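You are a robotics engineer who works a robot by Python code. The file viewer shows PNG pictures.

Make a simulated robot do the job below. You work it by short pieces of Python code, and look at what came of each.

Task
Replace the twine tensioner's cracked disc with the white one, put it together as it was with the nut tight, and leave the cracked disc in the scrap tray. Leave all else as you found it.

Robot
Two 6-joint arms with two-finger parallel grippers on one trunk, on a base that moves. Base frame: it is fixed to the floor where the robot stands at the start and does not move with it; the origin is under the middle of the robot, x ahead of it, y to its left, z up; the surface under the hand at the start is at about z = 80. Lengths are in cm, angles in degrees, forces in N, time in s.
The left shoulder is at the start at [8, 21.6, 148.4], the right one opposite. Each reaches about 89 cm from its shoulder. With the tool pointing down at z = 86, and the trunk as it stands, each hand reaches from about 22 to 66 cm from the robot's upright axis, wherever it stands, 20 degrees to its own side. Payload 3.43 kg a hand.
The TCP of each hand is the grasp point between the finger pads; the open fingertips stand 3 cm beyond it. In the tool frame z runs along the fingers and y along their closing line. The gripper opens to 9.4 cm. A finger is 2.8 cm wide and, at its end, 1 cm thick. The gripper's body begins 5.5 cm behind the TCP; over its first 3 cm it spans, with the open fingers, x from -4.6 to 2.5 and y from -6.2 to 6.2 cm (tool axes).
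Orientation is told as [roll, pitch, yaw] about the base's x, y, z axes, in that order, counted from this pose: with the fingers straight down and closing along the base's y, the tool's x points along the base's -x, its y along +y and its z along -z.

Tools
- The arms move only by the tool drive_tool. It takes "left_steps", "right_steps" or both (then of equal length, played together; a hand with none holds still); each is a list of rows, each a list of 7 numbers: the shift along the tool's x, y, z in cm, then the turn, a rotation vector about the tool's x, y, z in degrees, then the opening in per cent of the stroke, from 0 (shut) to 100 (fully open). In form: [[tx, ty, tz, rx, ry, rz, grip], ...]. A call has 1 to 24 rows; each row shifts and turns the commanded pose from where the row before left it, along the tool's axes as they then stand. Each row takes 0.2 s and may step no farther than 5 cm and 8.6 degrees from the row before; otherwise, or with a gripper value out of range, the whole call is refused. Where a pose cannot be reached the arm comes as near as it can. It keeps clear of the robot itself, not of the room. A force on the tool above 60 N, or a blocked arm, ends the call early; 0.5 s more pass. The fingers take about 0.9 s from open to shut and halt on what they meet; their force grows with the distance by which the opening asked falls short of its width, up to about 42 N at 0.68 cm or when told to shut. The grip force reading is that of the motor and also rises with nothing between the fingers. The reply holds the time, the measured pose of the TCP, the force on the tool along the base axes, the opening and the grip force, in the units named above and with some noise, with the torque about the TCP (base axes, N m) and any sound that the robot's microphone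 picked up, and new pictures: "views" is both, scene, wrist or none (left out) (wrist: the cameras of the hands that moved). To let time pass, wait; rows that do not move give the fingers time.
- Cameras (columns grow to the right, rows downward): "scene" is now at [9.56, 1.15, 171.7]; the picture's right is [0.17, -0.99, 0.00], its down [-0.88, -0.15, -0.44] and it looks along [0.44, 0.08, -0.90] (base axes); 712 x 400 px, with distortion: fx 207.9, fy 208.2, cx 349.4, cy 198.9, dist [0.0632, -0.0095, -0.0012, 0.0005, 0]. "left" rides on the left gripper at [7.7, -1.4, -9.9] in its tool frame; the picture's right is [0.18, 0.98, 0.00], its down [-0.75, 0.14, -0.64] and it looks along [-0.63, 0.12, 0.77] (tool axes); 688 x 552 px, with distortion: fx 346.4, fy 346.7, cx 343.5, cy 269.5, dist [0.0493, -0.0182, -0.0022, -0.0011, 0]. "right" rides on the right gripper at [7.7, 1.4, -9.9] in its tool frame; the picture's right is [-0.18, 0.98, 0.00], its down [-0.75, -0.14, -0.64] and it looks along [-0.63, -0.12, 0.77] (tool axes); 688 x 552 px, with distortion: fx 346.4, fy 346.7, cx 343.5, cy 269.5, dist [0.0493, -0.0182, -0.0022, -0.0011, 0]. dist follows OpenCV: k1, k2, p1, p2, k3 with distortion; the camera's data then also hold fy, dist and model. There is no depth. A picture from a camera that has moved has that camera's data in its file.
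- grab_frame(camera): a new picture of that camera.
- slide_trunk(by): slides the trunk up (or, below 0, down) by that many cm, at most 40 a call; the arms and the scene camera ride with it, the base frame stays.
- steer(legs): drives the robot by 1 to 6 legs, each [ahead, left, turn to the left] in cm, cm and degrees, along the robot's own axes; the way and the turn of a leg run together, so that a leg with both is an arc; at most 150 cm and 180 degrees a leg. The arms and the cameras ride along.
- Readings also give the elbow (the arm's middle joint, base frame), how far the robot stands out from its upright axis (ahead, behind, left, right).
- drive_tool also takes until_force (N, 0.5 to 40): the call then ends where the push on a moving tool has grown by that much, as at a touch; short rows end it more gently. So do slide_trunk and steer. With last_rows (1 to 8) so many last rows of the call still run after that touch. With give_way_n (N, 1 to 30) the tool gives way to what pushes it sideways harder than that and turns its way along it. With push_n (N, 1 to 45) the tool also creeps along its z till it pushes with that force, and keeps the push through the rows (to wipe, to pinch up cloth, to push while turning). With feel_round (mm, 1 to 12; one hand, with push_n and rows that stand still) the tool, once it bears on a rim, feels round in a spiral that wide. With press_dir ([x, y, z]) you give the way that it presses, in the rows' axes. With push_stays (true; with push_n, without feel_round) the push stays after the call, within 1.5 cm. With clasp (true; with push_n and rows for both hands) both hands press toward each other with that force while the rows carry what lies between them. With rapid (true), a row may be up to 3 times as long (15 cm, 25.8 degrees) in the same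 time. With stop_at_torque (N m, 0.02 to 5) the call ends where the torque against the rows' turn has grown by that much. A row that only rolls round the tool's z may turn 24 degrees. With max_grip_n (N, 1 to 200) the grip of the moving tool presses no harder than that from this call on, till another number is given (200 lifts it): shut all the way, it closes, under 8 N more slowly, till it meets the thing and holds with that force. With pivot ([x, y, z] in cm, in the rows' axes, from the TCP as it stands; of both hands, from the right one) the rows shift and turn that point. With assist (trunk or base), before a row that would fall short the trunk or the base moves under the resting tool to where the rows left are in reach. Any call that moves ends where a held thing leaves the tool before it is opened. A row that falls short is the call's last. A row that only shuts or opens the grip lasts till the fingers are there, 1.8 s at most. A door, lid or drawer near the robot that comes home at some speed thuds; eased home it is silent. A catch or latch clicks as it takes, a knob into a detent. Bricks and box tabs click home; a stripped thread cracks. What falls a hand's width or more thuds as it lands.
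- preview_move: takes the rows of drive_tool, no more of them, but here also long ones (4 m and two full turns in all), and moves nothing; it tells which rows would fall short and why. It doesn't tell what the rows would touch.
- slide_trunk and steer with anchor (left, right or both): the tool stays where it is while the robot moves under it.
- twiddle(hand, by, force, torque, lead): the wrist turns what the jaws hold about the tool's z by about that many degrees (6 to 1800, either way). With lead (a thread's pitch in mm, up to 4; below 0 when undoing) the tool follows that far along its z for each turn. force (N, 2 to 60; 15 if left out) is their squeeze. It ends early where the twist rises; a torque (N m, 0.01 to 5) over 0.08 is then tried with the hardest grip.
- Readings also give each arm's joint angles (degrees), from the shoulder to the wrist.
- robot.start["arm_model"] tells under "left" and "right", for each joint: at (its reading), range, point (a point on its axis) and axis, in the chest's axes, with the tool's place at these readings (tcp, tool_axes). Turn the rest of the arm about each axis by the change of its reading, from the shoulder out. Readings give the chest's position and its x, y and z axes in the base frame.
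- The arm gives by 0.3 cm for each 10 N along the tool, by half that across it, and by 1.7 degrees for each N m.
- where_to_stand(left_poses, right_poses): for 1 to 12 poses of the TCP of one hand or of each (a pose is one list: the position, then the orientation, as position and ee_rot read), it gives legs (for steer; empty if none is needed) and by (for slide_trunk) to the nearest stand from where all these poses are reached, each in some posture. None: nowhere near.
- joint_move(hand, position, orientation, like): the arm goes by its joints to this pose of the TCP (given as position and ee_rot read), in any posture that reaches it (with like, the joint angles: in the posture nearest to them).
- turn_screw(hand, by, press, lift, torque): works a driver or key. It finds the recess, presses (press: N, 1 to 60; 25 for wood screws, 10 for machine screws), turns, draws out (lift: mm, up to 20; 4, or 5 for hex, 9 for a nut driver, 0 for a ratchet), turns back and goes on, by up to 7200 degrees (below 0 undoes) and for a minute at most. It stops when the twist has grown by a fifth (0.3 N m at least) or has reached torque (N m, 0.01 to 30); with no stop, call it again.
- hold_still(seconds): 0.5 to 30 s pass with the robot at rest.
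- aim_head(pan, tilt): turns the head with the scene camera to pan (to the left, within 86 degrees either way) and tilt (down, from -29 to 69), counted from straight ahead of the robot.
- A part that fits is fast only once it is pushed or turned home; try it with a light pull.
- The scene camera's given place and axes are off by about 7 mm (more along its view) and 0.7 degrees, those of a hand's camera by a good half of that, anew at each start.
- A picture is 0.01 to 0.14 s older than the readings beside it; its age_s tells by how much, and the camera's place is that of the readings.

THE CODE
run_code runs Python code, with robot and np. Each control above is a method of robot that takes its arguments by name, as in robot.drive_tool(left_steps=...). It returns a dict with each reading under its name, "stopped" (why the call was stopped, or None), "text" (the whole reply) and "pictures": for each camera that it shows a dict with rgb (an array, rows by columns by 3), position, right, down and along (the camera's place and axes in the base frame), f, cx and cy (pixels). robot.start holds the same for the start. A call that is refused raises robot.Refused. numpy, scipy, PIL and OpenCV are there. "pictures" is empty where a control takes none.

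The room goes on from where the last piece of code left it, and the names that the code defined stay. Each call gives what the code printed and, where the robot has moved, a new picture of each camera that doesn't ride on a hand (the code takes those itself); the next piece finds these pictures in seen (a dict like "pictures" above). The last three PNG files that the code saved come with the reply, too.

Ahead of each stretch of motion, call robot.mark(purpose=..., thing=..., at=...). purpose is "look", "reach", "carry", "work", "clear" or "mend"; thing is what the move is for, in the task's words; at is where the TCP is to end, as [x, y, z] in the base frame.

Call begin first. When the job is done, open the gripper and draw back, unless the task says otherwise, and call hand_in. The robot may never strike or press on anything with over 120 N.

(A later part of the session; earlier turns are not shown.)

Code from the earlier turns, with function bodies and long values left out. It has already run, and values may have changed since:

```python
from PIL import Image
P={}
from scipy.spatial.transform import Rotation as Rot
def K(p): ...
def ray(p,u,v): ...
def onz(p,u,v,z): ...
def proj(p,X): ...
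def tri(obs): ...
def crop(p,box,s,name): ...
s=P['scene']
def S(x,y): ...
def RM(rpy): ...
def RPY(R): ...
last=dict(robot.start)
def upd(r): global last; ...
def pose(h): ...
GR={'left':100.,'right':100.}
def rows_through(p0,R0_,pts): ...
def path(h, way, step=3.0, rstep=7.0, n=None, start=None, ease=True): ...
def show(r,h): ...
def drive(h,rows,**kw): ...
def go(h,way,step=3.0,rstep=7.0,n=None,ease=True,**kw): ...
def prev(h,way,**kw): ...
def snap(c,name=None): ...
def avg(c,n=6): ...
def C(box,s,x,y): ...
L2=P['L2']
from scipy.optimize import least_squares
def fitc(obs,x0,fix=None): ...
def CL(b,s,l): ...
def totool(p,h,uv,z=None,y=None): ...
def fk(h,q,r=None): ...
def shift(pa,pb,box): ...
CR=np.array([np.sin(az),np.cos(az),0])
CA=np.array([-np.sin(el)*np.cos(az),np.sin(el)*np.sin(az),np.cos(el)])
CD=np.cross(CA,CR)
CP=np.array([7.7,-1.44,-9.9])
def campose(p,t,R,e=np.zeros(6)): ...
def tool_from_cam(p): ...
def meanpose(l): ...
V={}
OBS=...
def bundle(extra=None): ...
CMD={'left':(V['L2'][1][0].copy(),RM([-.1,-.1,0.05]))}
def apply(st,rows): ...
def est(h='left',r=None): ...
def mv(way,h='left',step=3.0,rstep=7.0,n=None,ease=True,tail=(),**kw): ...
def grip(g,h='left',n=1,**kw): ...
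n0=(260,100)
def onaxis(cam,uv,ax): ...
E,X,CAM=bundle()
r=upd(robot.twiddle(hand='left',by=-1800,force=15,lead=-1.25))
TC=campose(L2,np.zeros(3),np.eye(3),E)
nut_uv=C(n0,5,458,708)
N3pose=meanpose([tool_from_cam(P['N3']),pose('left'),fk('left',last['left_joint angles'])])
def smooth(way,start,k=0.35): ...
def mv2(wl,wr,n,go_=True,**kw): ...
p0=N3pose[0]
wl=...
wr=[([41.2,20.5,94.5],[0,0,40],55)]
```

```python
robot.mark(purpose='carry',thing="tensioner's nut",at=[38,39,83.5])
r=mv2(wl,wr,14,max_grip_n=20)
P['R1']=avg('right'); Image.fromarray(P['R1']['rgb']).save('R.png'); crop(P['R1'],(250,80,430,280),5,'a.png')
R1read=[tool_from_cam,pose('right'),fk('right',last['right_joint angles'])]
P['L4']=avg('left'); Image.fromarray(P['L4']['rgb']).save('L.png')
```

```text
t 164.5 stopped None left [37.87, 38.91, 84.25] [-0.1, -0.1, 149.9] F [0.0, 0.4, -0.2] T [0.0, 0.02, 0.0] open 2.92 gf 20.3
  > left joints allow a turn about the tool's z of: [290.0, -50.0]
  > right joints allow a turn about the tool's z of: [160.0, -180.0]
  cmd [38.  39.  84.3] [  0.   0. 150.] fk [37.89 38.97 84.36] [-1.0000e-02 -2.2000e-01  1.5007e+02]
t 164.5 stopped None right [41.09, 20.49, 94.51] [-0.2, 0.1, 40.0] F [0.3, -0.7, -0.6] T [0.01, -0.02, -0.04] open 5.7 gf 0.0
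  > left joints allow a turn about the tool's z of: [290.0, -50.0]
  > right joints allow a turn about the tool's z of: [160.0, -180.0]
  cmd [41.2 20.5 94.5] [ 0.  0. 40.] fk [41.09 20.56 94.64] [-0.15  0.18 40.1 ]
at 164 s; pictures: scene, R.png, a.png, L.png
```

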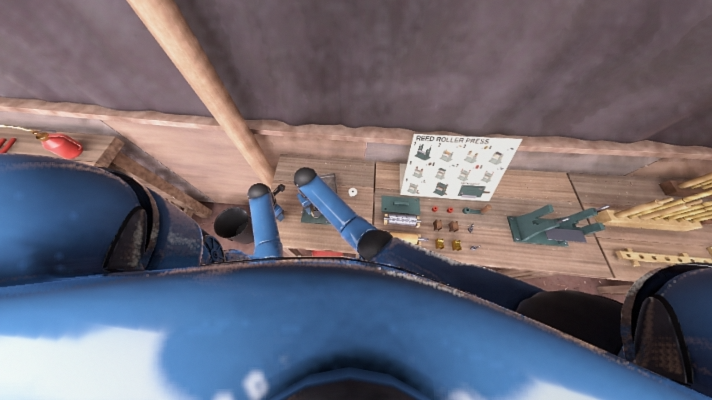

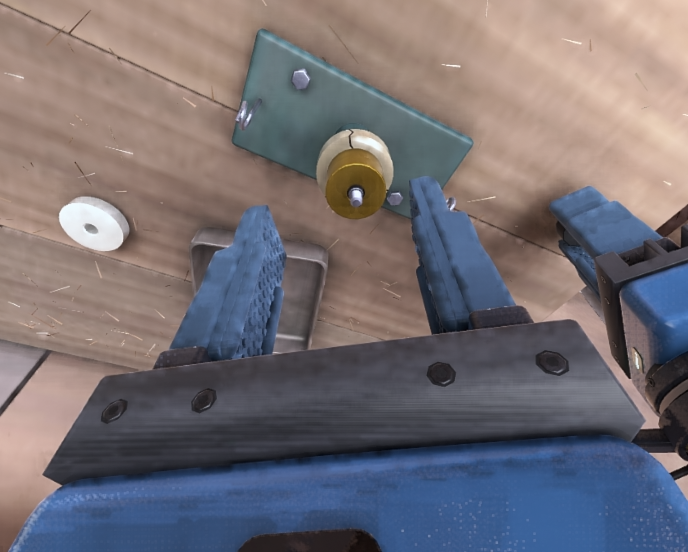

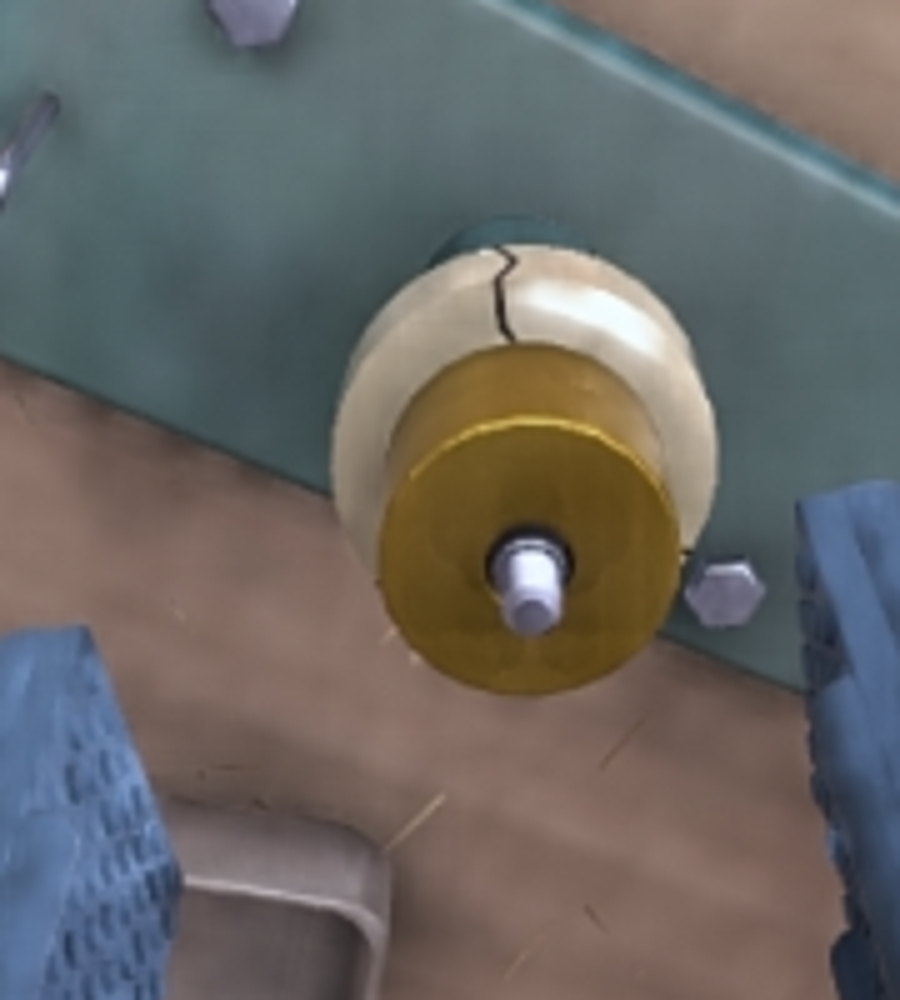

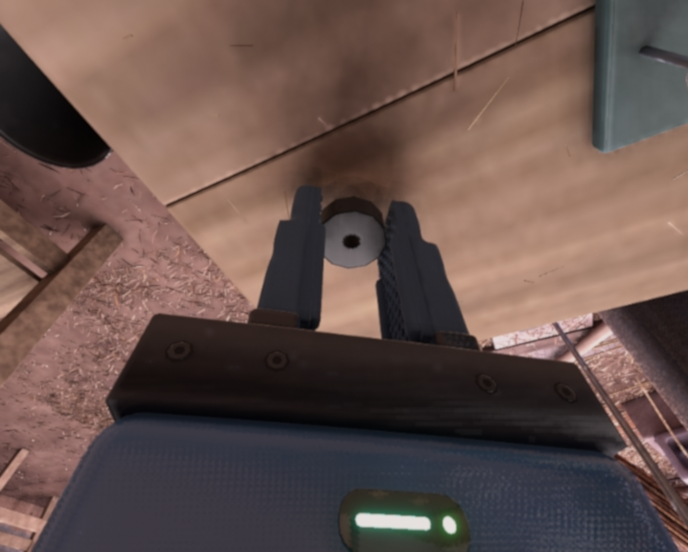

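```python
r=drive('left',[[0,0,0.25,0,0,0,0]]*2+[[0,0,0.1,0,0,0,0]]*8,until_force=3); print(est())
P['L5']=avg('left'); crop(P['L5'],(260,100,440,300),5,'a.png')
crop(P['R1'],(225,195,305,305),10,'b.png'); crop(P['R1'],(395,165,465,235),10,'c.png')
```

```text
t 167.1 stopped stopped in row 10 (left hand): the force on the tool changed by as much as was asked; the commanded pose now lies on the row's line, as far along as the tool got left [38.0, 39.13, 83.14] [0.0, -0.1, 149.9] F [-0.6, 0.1, 0.8] T [-0.02, 0.0, -0.01] open 2.92 gf 20.7
  > left joints allow a turn about the tool's z of: [290.0, -50.0]
  > stopped in row 10 (left hand): the force on the tool changed by as much as was asked; the commanded pose now lies on the row's line, as far along as the tool got
(array([38.02, 39.05, 83.23]), array([-2.0000e-02, -2.2000e-01,  1.5007e+02]))
at 167 s; pictures: scene, a.png, b.png, c.png
```

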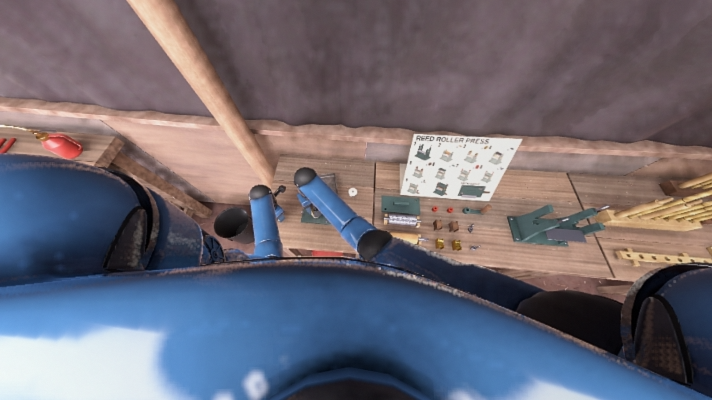

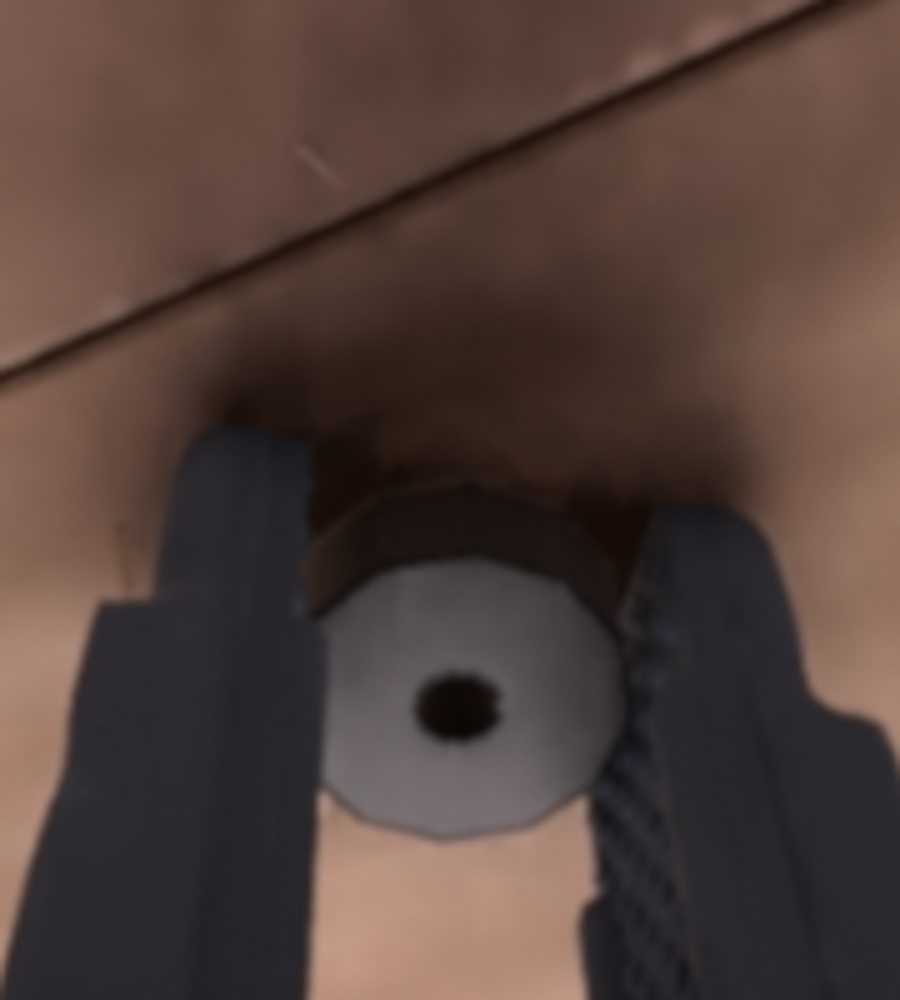

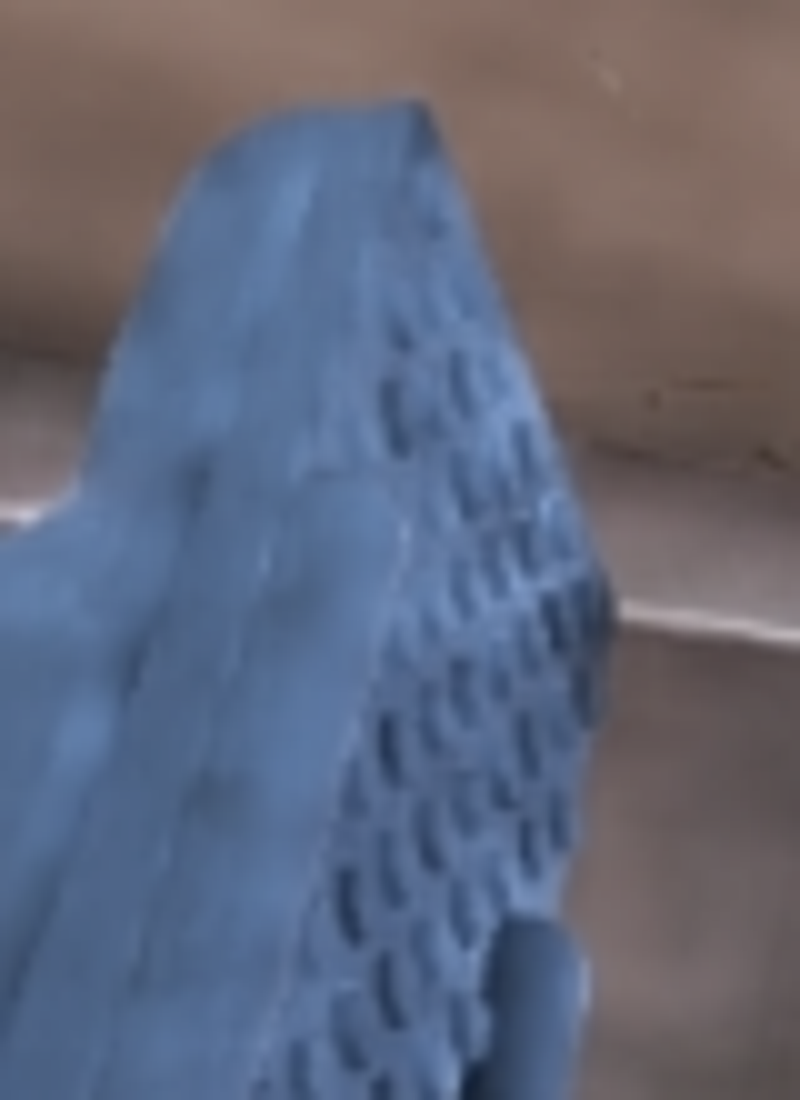

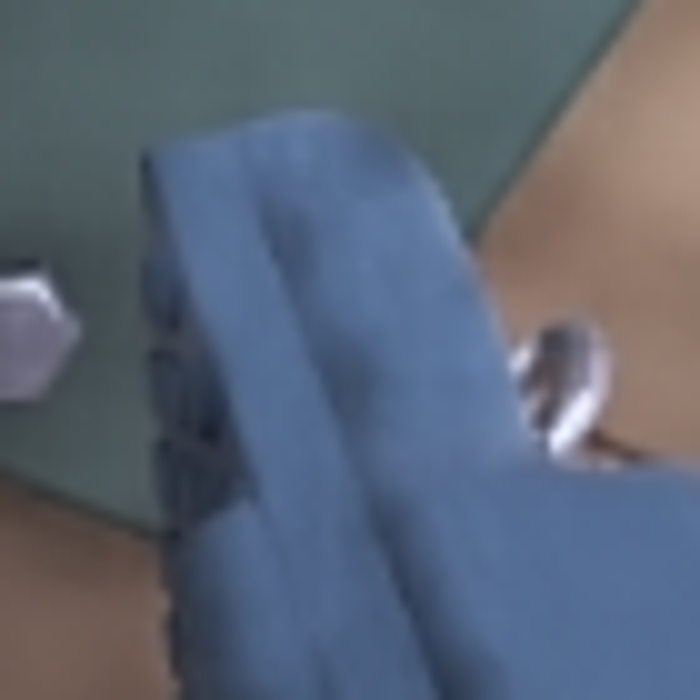

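```python
NUTSET=meanpose([tool_from_cam(P['L5']),pose('left'),fk('left',last['left_joint angles'])]); print(NUTSET[0],RPY(NUTSET[1]))
CMD['left']=NUTSET
robot.mark(purpose='clear',thing="tensioner's nut",at=[38,39,83.2])
r=drive('left',[[0,0,0,0,0,0,34],[0,0,0,0,0,0,50]])
P['L6']=avg('left'); crop(P['L6'],(260,100,440,300),5,'a.png')
crop(P['right'],(195,195,265,285),10,'b.png'); crop(P['right'],(440,150,510,220),10,'c.png')
```

```text
[37.99874981 39.11197898 83.18391306] [-1.93110576e-02 -1.70934021e-01  1.49988413e+02]
t 168.0 stopped None left [38.02, 39.14, 83.12] [0.0, -0.1, 149.9] F [-0.1, 0.1, -0.2] T [0.02, 0.02, -0.02] open 4.66 gf 0.0
  > left joints allow a turn about the tool's z of: [290.0, -50.0]
at 168 s; pictures: scene, a.png, b.png, c.png
```

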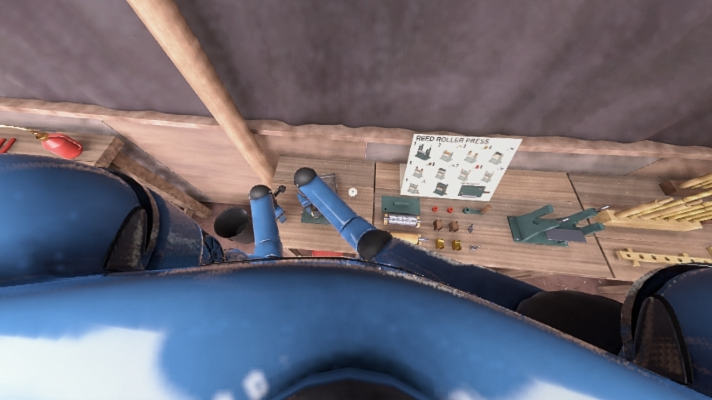

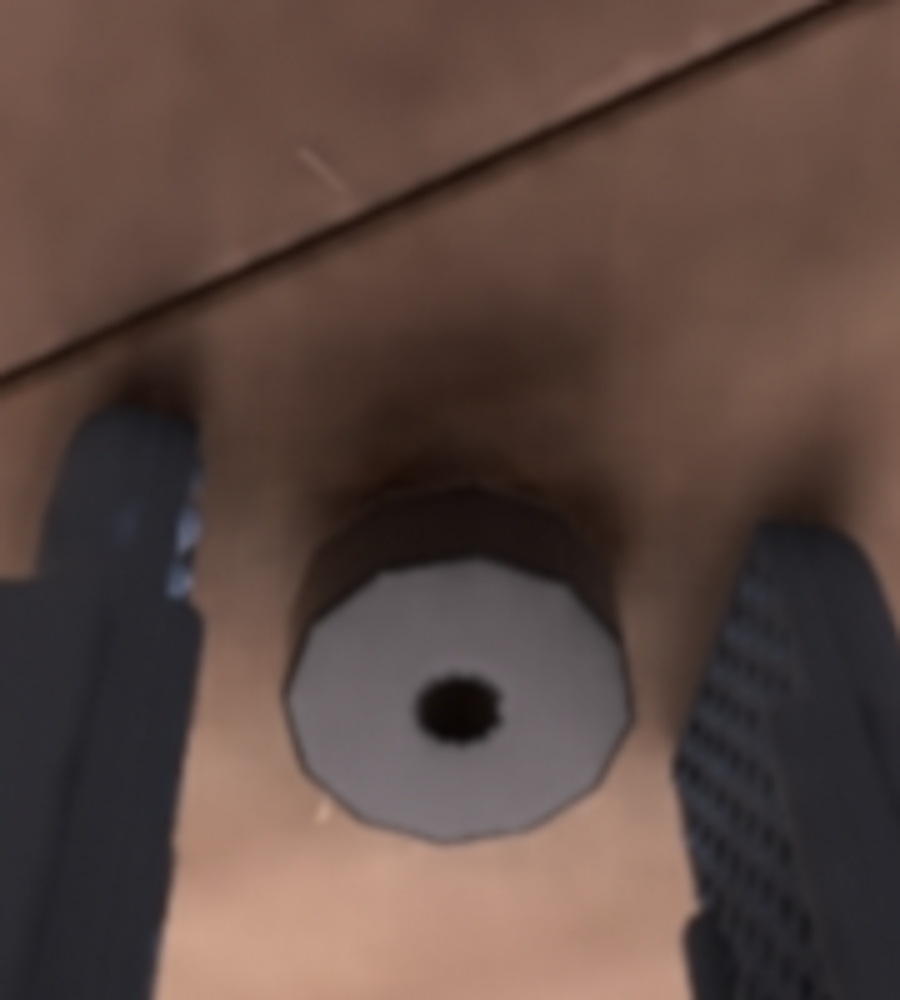

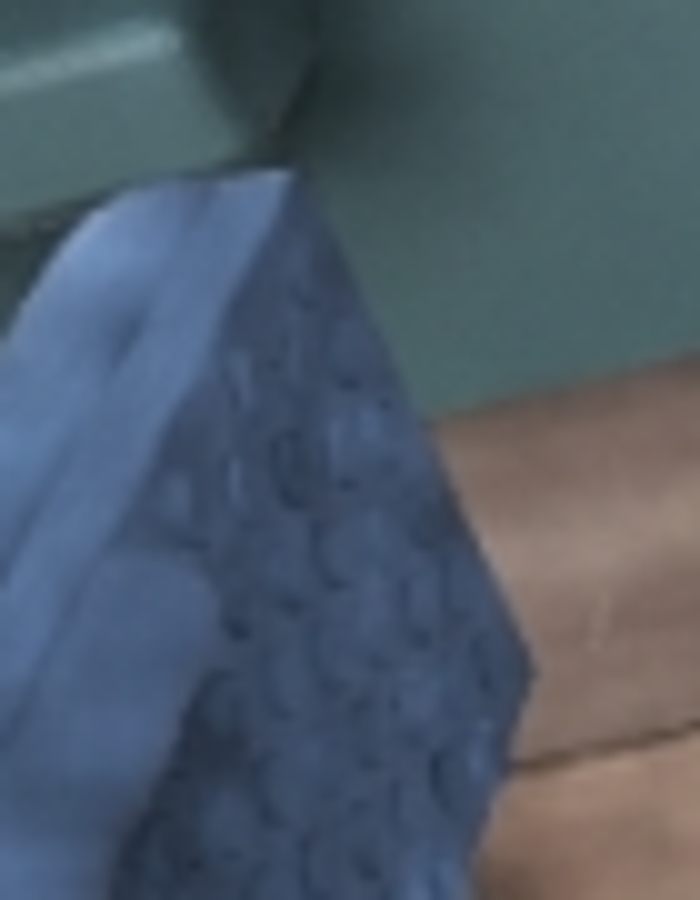

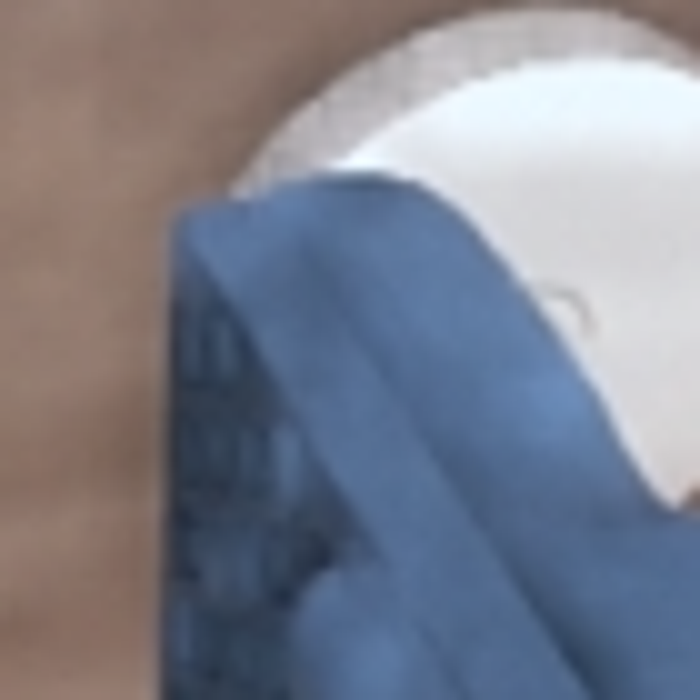

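```python
print(last['right_opening'],last['right_position'],last['right_ee_rot'],est('right'))
MIR=np.diag([1,-1,1.])
CRr=-MIR@CR; CDr=MIR@CD; CAr=MIR@CA; CPr=MIR@CP
def campose_r(p,t,R,e=np.zeros(6)):
    q=dict(p); E_=Rot.from_rotvec(np.radians(e[3:])).as_matrix()
    q['position']=t+R@(CPr+e[:3]); q['right']=R@E_@CRr; q['down']=R@E_@CDr; q['along']=R@E_@CAr; return q
def tool_from_cam_r(p):
    Rc=np.stack([p['right'],p['down'],p['along']],1); Rt=np.stack([CRr,CDr,CAr],1)
    R=Rot.from_matrix(Rc@Rt.T).as_matrix(); return p['position']-R@CPr,R
R1=P['R1']; R1b=avg('right'); print(shift(R1,R1b,(225,195,305,305)),shift(R1,R1b,(300,110,400,230)))
R1pose=meanpose([tool_from_cam_r(R1),tool_from_cam_r(R1b),R1read[1],pose('right'),fk('right',last['right_joint angles'])]); print(R1pose[0],RPY(R1pose[1]))
o1=last['right_opening']
fr=[(o1,-1,1,C((225,195),10,428,98)),(o1,-1,-1,C((225,195),10,618,600)),(o1,1,1,C((395,165),10,148,147)),(9.41,-1,1,C((195,195),10,295,168)),(9.41,-1,-1,C((195,195),10,538,675)),(9.41,1,1,C((440,150),10,172,210))]
T0=campose_r(R1,np.zeros(3),np.eye(3))
for o,sy,sx,uv in fr: print(o/2*sy,onz(T0,*uv,3).round(2))
r1=(250,80)
known=[(X['bolt1'],C(r1,5,725,595)),(X['bolt2'],(301,78)),(X['cl'],C(r1,5,513,343)),(np.array([41.27,21.41,87.66]),C(r1,5,530,559)),(X['white'],(91,228))]
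def f(x):
    e=x[:6]; d=x[6:12]
    cam=campose_r(R1,R1pose[0]+d[:3],Rot.from_rotvec(np.radians(d[3:])).as_matrix()@R1pose[1],e)
    res=list(e/.25)+list(d/[.08,.08,.08,.1,.1,.1])
    for Xk,uv in known: res+=list((proj(cam,Xk)[0]-uv)/1.0)
    T=campose_r(R1,np.zeros(3),np.eye(3),e)
    for o,sy,sx,uv in fr: res+=list((proj(T,[sx*1.34,sy*(o+.02)/2,3.01])[0]-uv)/0.7)
    return np.array(res)
s_=least_squares(f,np.zeros(12)); print(s_.x.round(2),s_.cost,s_.fun[12:].round(1))
ER=s_.x[:6]; dR=s_.x[6:]
camR1=campose_r(R1,R1pose[0]+dR[:3],Rot.from_rotvec(np.radians(dR[3:])).as_matrix()@R1pose[1],ER)
AX=np.array([41.28,21.41])
print('tip',onaxis(camR1,C(r1,5,532,613),AX))
print('brass',fitc([(camR1,CL(r1,5,[(380,560),(420,455),(525,416),(630,455),(681,550),(640,652),(530,696),(420,660)]))],[41.3,21.4,87.6,1.55])[0])
for q in [(487,560),(572,560),(530,520)]: print(onz(camR1,*C(r1,5,*q),87.66))
for q in [(497,570),(564,570)]: print(onz(camR1,*C(r1,5,*q),87.66))
for q in [(502,600),(562,600)]: print(onz(camR1,*C(r1,5,*q),88.4))
crop(R1b,(335,175,380,220),22,'a.png')
```

```text
5.21 [41.11, 20.52, 94.48] [-0.3, 0.1, 40.0] (array([41.12, 20.59, 94.62]), array([-0.15,  0.18, 40.1 ]))
[ 6.0182242  -0.05867939] [-0.21705028 -0.5731445 ]
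[41.07125703 20.53666096 94.54683264] [-0.16596491  0.1269669  40.07651027]
-2.605 [ 1.16 -3.03  3.  ]
-2.605 [-1.52 -3.02  3.  ]
2.605 [1.19 2.88 3.  ]
-4.705 [ 1.17 -4.93  3.  ]
-4.705 [-1.62 -4.91  3.  ]
4.705 [1.2 4.7 3. ]
[-0.15  0.07  0.49  0.03  0.18  0.11 -0.08 -0.02  0.05 -0.03  0.03 -0.06] 110.48394956752307 [ 1.2 -0.7 -0.6  0.2  0.8 -0.  -0.   0.7 -1.2 -0.9  6.2 -1.9  6.3  1.2
 -9.5  1.5 -3.  -0.1 -3.   0.1  3.6 -0.7]
tip [41.27754815 21.41378198 88.7066512 ]
brass [ 34.24  16.85 104.02   0.  ]
[41.4631386  21.01217727 87.66      ]
[41.03334034 21.77566806 87.66      ]
[40.86589558 21.17434522 87.66      ]
[41.51012783 21.15796085 87.66      ]
[41.16992792 21.76226184 87.66      ]
[41.44123321 21.16990053 88.4       ]
[41.14664903 21.69306643 88.4       ]
at 168 s; pictures: a.png
```

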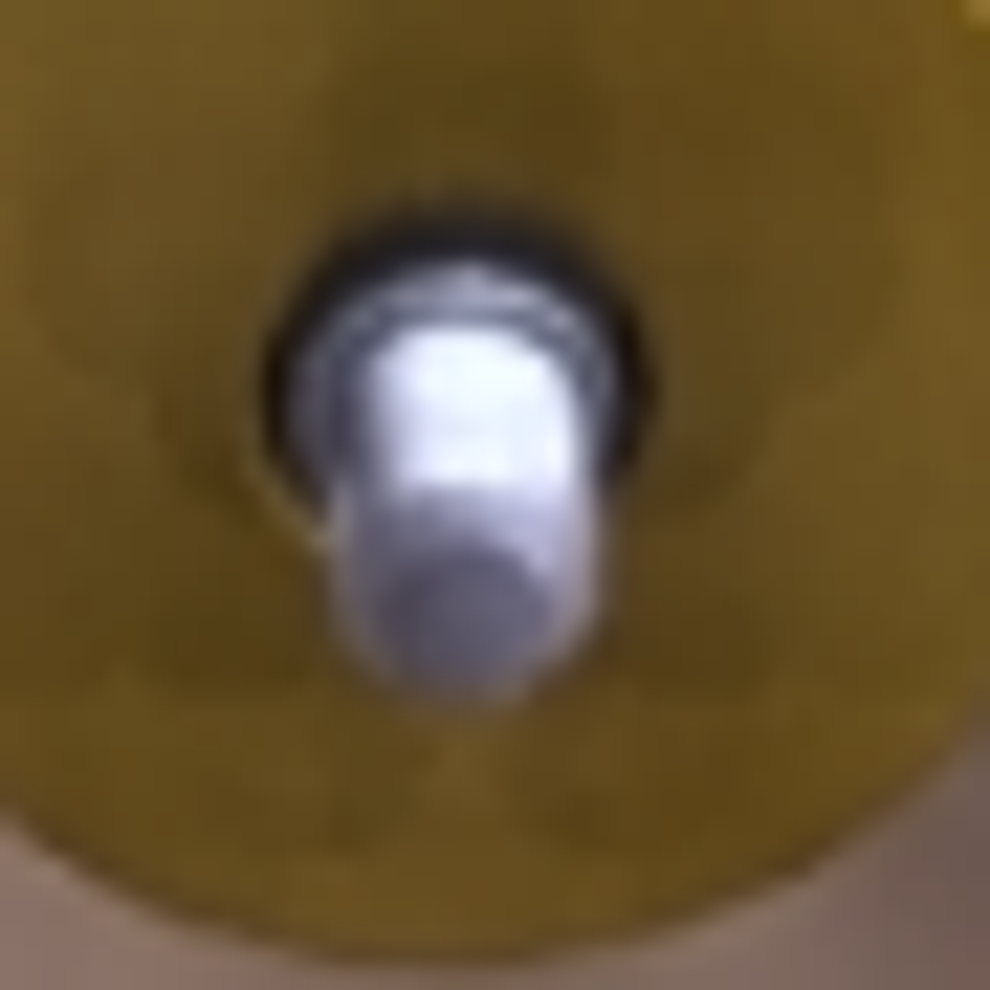

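```python
def f(x):
    e=x[:6]; d=x[6:12]
    cam=campose_r(R1,R1pose[0]+d[:3],Rot.from_rotvec(np.radians(d[3:])).as_matrix()@R1pose[1],e)
    res=list(e/.25)+list(d/[.08,.08,.08,.1,.1,.1])
    for Xk,uv in known: res+=list((proj(cam,Xk)[0]-uv)/1.0)
    T=campose_r(R1,np.zeros(3),np.eye(3),e)
    for o,sy,sx,uv in fr:
        o=o if o>9 else x[12]
        res+=list((proj(T,[sx*1.34,sy*(o+.02)/2,3.01])[0]-uv)/0.7)
    return np.array(res)
s_=least_squares(f,np.r_[np.zeros(12),5.7]); print(s_.x.round(2),s_.cost,s_.fun[12:].round(1))
ER=s_.x[:6]; dR=s_.x[6:12]
R1fit=(R1pose[0]+dR[:3],Rot.from_rotvec(np.radians(dR[3:])).as_matrix()@R1pose[1])
camR1=campose_r(R1,*R1fit,ER)
print('tip',onaxis(camR1,C((335,175),22,465,620),AX))
print(R1fit[0],RPY(R1fit[1]))
print(onz(camR1,*C(r1,5,530,559),87.66))
```

```text
[-0.01  0.04  0.24 -0.15  0.16  0.14 -0.02  0.   -0.02 -0.01  0.03 -0.02
  5.76] 5.386717331185504 [ 0.5 -1.1 -0.6  0.9  0.6  0.  -0.1  0.3 -0.3 -0.9 -0.5 -0.2 -0.1  1.3
 -0.6  0.1  0.8  0.  -0.1 -1.1  0.5 -0. ]
tip [41.28658112 21.39995975 88.81540228]
[41.04725289 20.54141921 94.5282501 ] [-0.1545281   0.1507964  40.05817026]
[41.25308013 21.40643491 87.66      ]
at 168 s; pictures: none, as the robot has not moved
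```

```python
CMD['right']=R1fit
robot.mark(purpose='reach',thing="tensioner's brass weight",at=[41.27,21.4,89.2])
r=mv([([41.25,21.35,91.5],[0,0,40],50),([41.27,21.4,89.2],[0,0,40],46)],h='right',n=5,tail=(0,0),max_grip_n=20)
P['R2']=avg('right'); crop(P['R2'],(260,100,440,300),5,'a.png')
```

```text
t 171.3 stopped None right [41.38, 21.47, 89.23] [0.0, -0.2, 40.1] F [0.2, -1.1, 0.5] T [0.03, 0.01, 0.01] open 3.1 gf 20.8
  > right joints allow a turn about the tool's z of: [160.0, -180.0]
  cmd [41.27 21.4  89.2 ] [ 0.  0. 40.] fk [41.38 21.45 89.32] [ 1.00e-02 -1.00e-01  4.01e+01]
at 171 s; pictures: scene, a.png
```

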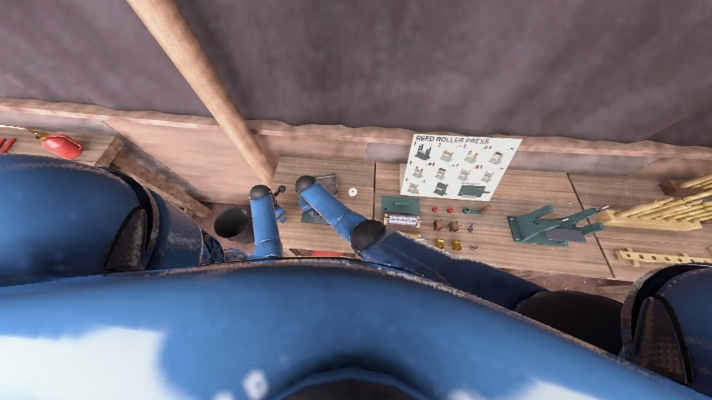

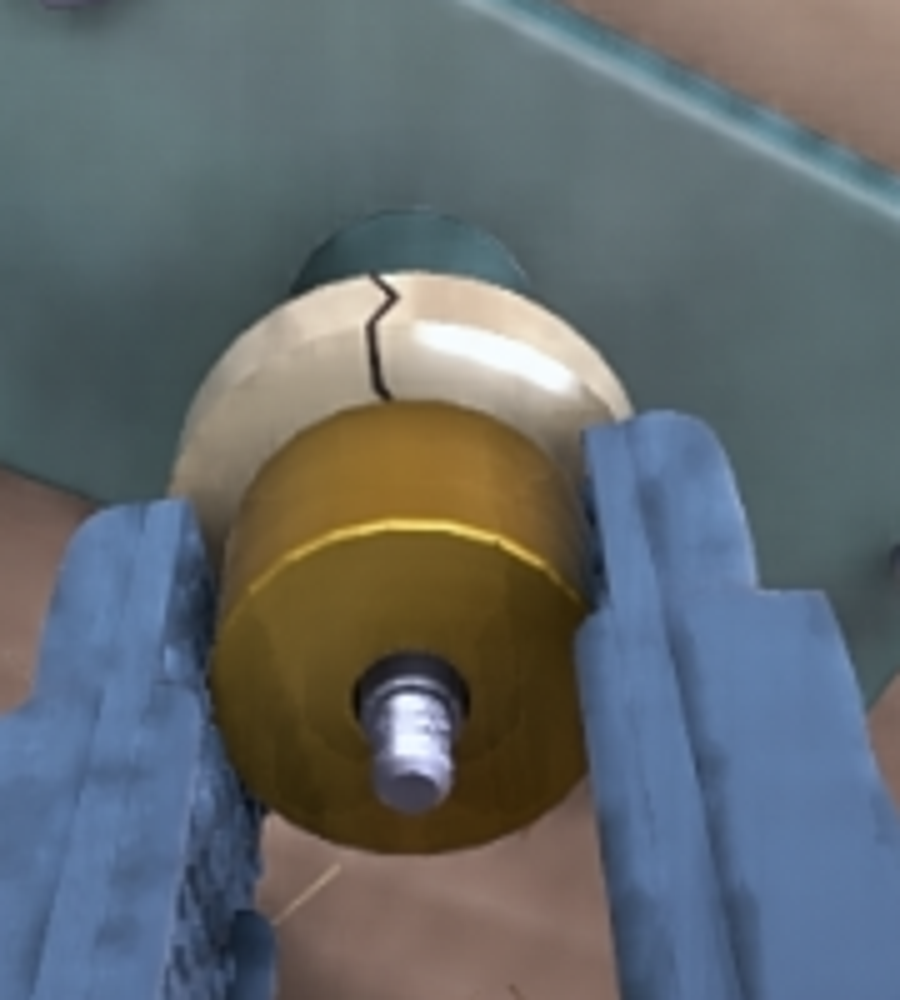

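```python
BR=meanpose([tool_from_cam_r(P['R2']),pose('right'),fk('right',last['right_joint angles'])]); print(BR[0],RPY(BR[1]))
BRcmd=CMD['right']
robot.mark(purpose='carry',thing="tensioner's brass weight",at=[38,-4,94.5])
pr=CMD['right'][0]; pl=CMD['left'][0]
rr=path('right',[(pr+[0,0,4.4],None,0)],n=4,start=CMD['right'],ease=False)
rr[0][2]*=0.6; rr[3][2]*=1.4
rl=path('left',[(pl+[0,0,6.5],None,50)],n=4,start=CMD['left'])
sr=apply(CMD['right'],rr); sl=apply(CMD['left'],rl)
rr+=path('right',[([41.0,19.5,94.6],None,0),([38,-4,94.5],[0,0,25],0)],n=11,start=sr)
rl+=path('left',[([38.6,36,93],[0,0,138],52),([41.28,21.41,93.5],[0,0,90],63)],n=11,start=sl)
print(robot.preview_move(left_steps=rl,right_steps=rr)['text']); print(np.abs(np.array(rl)[:,:6]).max(0).round(1),np.abs(np.array(rr)[:,:6]).max(0).round(1))
for i in range(1,16): print(apply(CMD['left'],rl[:i])[0].round(1),apply(CMD['right'],rr[:i])[0].round(1))
def run2(rl,rr,**kw):
    r=upd(robot.drive_tool(left_steps=rl,right_steps=rr,**kw))
    for h,rows in (('left',rl),('right',rr)):
        GR[h]=rows[-1][6]; CMD[h]=apply(CMD[h],rows) if not r['stopped'] else pose(h); show(r,h)
        print('  cmd',CMD[h][0].round(2),RPY(CMD[h][1]).round(2),'fk',*est(h))
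    return r
r=run2(rl,rr)
P['D1']=avg('left'); Image.fromarray(P['D1']['rgb']).save('L.png'); crop(P['D1'],(260,80,440,280),5,'a.png')
P['R3']=avg('right'); crop(P['R3'],(260,100,440,300),5,'b.png')
```

```text
[41.36875502 21.4804234  89.2604504 ] [-1.55808001e-02 -1.26857546e-01  4.01311739e+01]
every row is in reach
[1.9 1.1 1.8 0.  0.1 6.4] [1.9 2.1 1.5 0.  0.  1.7]
[38.  39.1 84.6] [41.3 21.4 89.9]
[38.  39.1 86.4] [41.3 21.4 91. ]
[38.  39.1 88.3] [41.3 21.4 92.1]
[38.  39.1 89.7] [41.3 21.4 93.6]
[38.2 38.1 90.8] [41.1 19.9 94.4]
[38.4 36.8 92.2] [40.8 17.8 94.6]
[38.7 35.2 93. ] [40.5 15.5 94.6]
[39.1 33.4 93.1] [40.2 12.9 94.6]
[39.4 31.5 93.2] [39.8 10.2 94.6]
[39.8 29.6 93.2] [39.5  7.5 94.5]
[40.1 27.6 93.3] [39.1  4.8 94.5]
[40.5 25.8 93.3] [38.8  2.2 94.5]
[40.8 24.1 93.4] [38.5 -0.2 94.5]
[41.1 22.6 93.5] [38.2 -2.3 94.5]
[41.3 21.4 93.5] [38.  -4.  94.5]
t 175.0 stopped None left [41.22, 21.4, 93.5] [-0.1, 0.2, 89.8] F [-0.3, -1.3, 0.7] T [-0.01, -0.03, -0.02] open 5.9 gf 0.1
  > left joints allow a turn about the tool's z of: [260.0, -80.0]
  > right joints allow a turn about the tool's z of: [160.0, -170.0]
  cmd [41.28 21.41 93.5 ] [ 0.  0. 90.] fk [41.3  21.48 93.58] [-0.09  0.21 89.76]
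t 175.0 stopped None right [37.98, -4.04, 94.47] [0.1, -0.2, 25.3] F [-0.1, 0.7, -1.8] T [-0.01, -0.01, -0.01] open 3.1 gf 20.2
  > left joints allow a turn about the tool's z of: [260.0, -80.0]
  > right joints allow a turn about the tool's z of: [160.0, -170.0]
  cmd [38.  -4.  94.5] [ 0.  0. 25.] fk [37.97 -3.99 94.55] [ 0.09 -0.17 25.32]
at 175 s; pictures: scene, L.png, a.png, b.png
```

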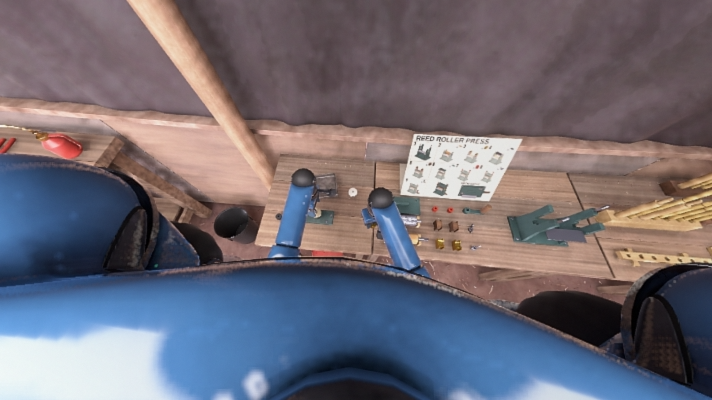

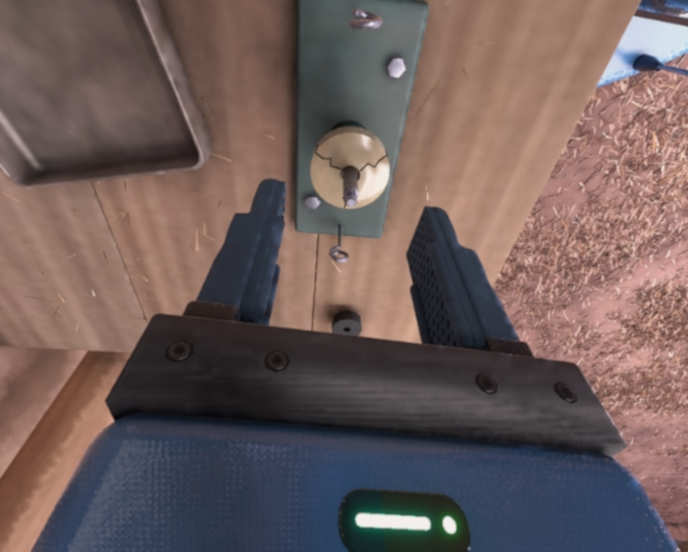

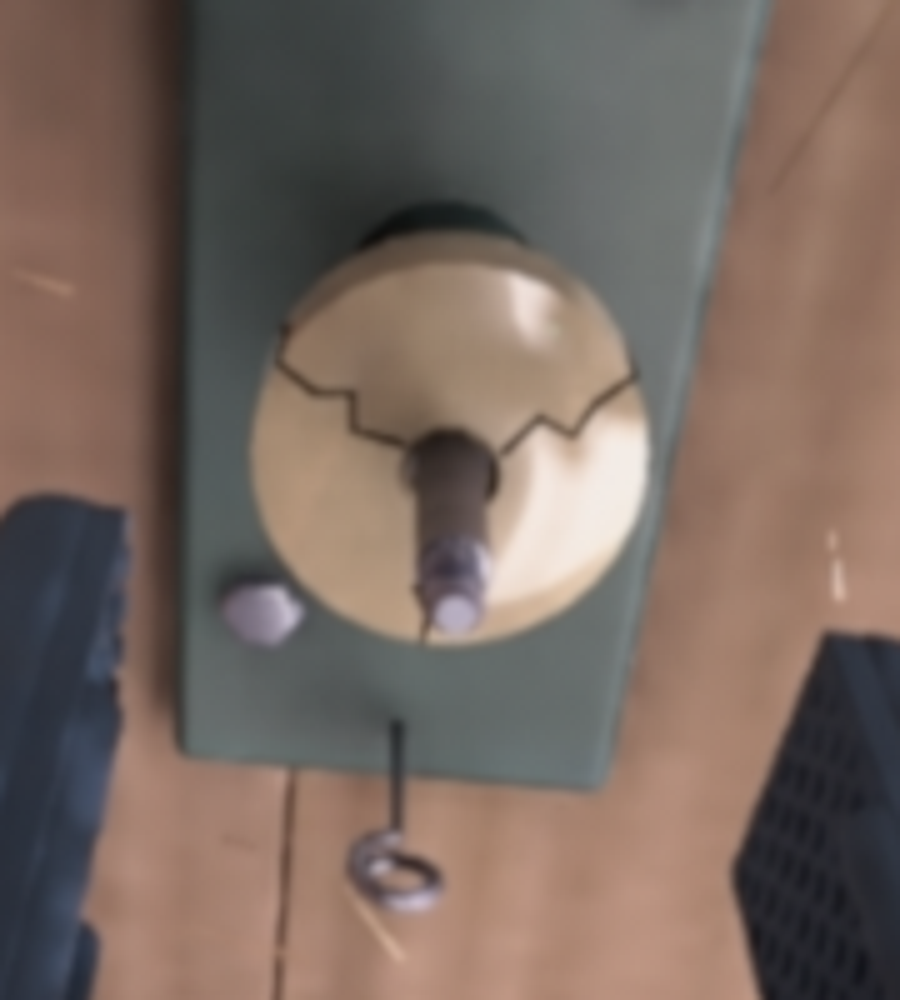

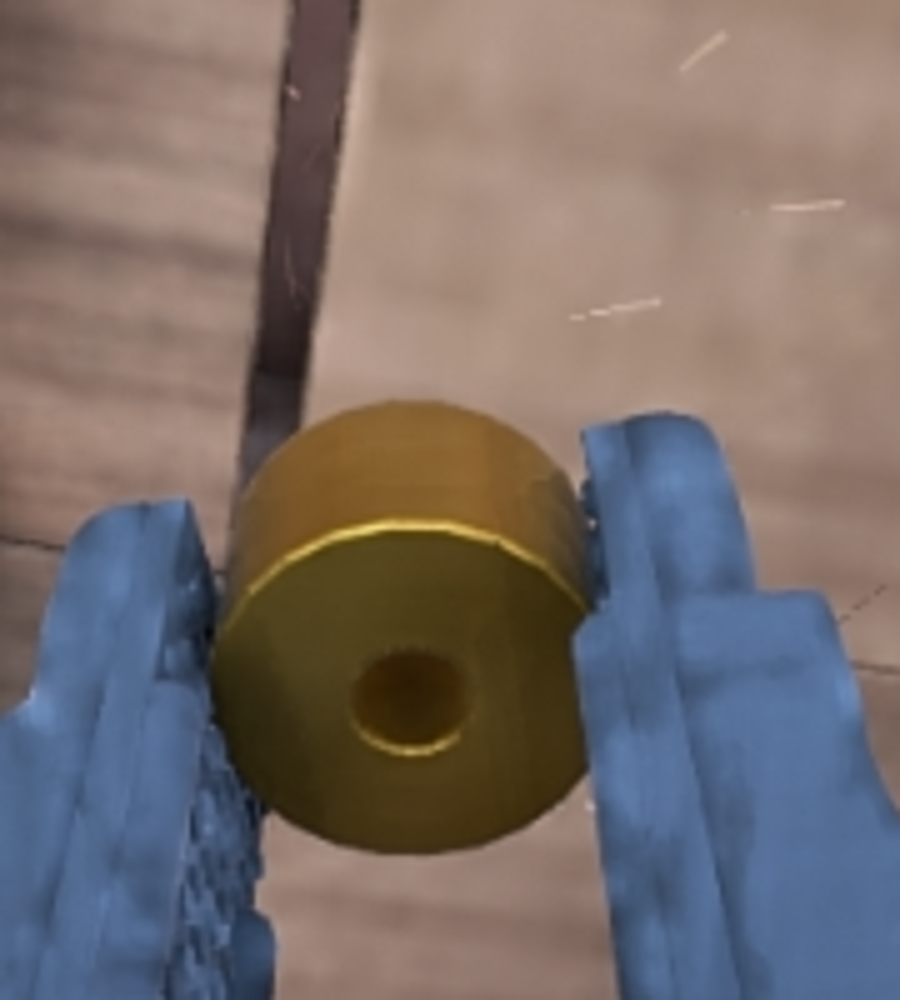

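```python
d1=(260,80)
V['D1']=(P['D1'],meanpose([tool_from_cam(P['D1']),pose('left'),fk('left',last['left_joint angles'])]))
OBS['bolt1']['D1']=C(d1,5,260,612); OBS['bolt2']['D1']=(396.5,67.5)
E,X,CAM=bundle()
print('tip',onaxis(CAM['D1'],C(d1,5,455,612),AX), tri([(CAM['D1'],*C(d1,5,455,612)),(camR1,*C((335,175),22,465,620))]))
print('tray',[onz(CAM['D1'],*q,82).round(1) for q in [(203,165),(20,185)]])
print('tray',tri([(CAM['D1'],200,163),(CAM['L2'],*C((210,160),4,575,390))]))
robot.mark(purpose='reach',thing="cracked disc",at=[41.28,21.41,87.65])
r=mv([([41.28,21.41,87.65],[0,0,90],60)],n=5,tail=(0,0),max_grip_n=14)
P['D2']=avg('left'); crop(P['D2'],(260,100,440,300),5,'a.png')
D2pose=meanpose([tool_from_cam(P['D2']),pose('left'),fk('left',last['left_joint angles'])]); print(D2pose[0],RPY(D2pose[1]))
```

```text
e [ 0.3  -0.43 -0.29 -0.14  0.14 -0.08] [1.34 0.02 0.01] cost 17.9
nut [41.28 21.43 89.56]
bolt1 [43.06 26.03 81.1 ]
bolt2 [39.44 16.77 81.18]
cr [41.12 23.09 85.9 ]
cl [40.   20.55 85.7 ]
white [56.77  7.04 81.13]
{'L0': [0.0, -0.03, 0.02, -0.04, -0.0, 0.0], 'L1': [0.05, 0.01, 0.0, -0.01, -0.06, 0.04], 'L2': [0.01, 0.01, -0.01, 0.03, 0.03, 0.01], 'N0': [-0.11, 0.08, 0.02, 0.02, 0.03, -0.04], 'N1': [0.03, -0.03, -0.0, -0.01, -0.01, -0.0], 'N2': [0.02, -0.07, -0.01, -0.03, -0.0, -0.03], 'D1': [-0.0, 0.03, -0.02, 0.01, -0.0, 0.04]}
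tip [41.26632604 21.40682736 88.80901381] (array([41.2714402 , 21.388907  , 88.84627147]), [array([-0.,  0.]), array([-0., -0.])])
tray [array([50.3, 24.2, 82. ]), array([62.1, 28. , 82. ])]
tray (array([50.42437024, 24.07189211, 82.02877863]), [array([ 0.3, -0.4]), array([0.2, 0.3])])
t 177.9 stopped None left [41.32, 21.16, 87.59] [-0.2, 0.0, 89.9] F [0.0, 0.6, 0.3] T [0.01, 0.01, 0.06] open 4.02 gf 11.8
  > left joints allow a turn about the tool's z of: [260.0, -80.0]
  cmd [41.28 21.41 87.65] [ 0.  0. 90.] fk [41.34 21.24 87.7 ] [-0.21 -0.   89.8 ]
[41.3185111  21.19190622 87.61210035] [-2.05194030e-01  9.98925627e-03  8.98300689e+01]
at 178 s; pictures: scene, a.png
```

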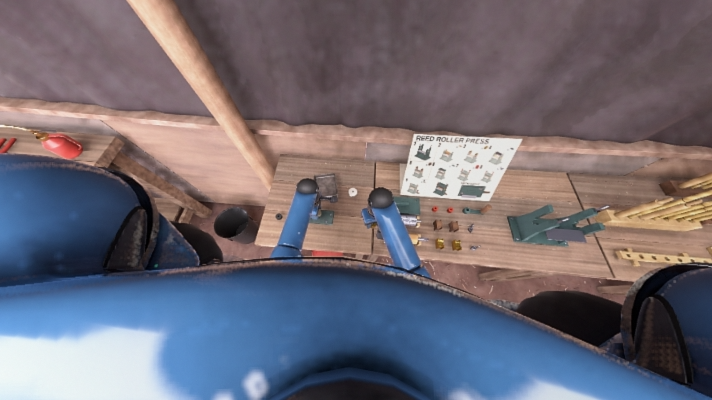

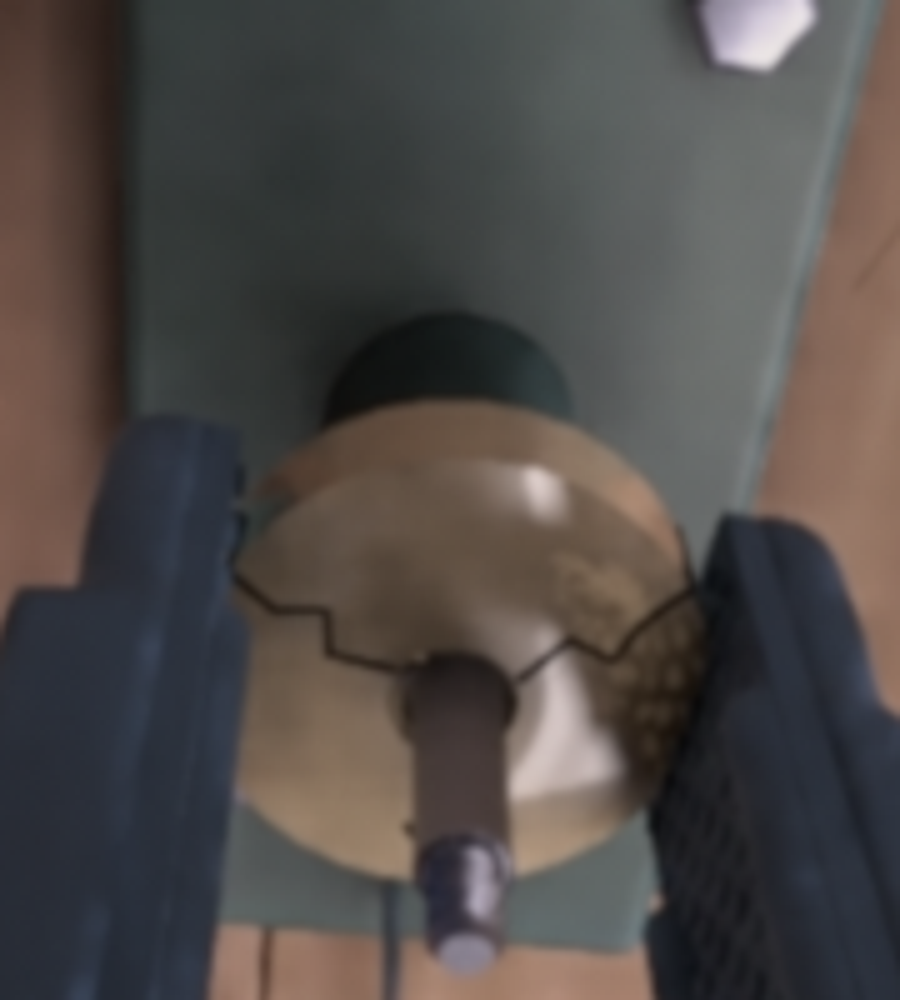

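```python
print([onz(s,*S(x,y),82).round(1) for x,y in [(380,250),(524,233),(541,393),(393,408)]])
robot.mark(purpose='carry',thing="cracked disc",at=[57.7,21.4,83.4])
pl=CMD['left'][0]
rows=[[0,0,-d,0,0,0,0] for d in (0.4,0.8,1.1,1.3,1.5)]
st=apply(CMD['left'],rows)
rows+=path('left',[([43,21.4,93.6],None,0),([52,21.4,91.5],None,0),([56.8,21.4,87.5],None,0),([57.7,21.4,84.2],None,0)],n=10,start=st)
def run(h,rows,**kw):
    r=drive(h,rows,**kw); CMD[h]=apply(CMD[h],rows) if not r['stopped'] else meanpose([pose(h),fk(h,last[h+'_joint angles'])])
    print('  cmd',CMD[h][0].round(2),RPY(CMD[h][1]).round(2),'fk',*est(h)); return r
r=run('left',rows)
P['D3']=avg('left'); Image.fromarray(P['D3']['rgb']).save('L.png'); crop(P['D3'],(260,100,440,300),5,'a.png')
```

```text
[array([63.2, 28.8, 82. ]), array([66.4, 18.9, 82. ]), array([53.8, 15. , 82. ]), array([50.9, 24.8, 82. ])]
t 181.3 stopped None left [57.6, 21.23, 84.43] [-0.2, 0.1, 89.9] F [1.1, 0.2, 0.1] T [0.04, 0.02, 0.02] open 4.02 gf 11.5
  > left joints allow a turn about the tool's z of: [260.0, -80.0]
  cmd [57.7 21.4 84.2] [ 0.  0. 90.] fk [57.66 21.29 84.57] [-0.18  0.1  89.93]
at 181 s; pictures: scene, L.png, a.png
```

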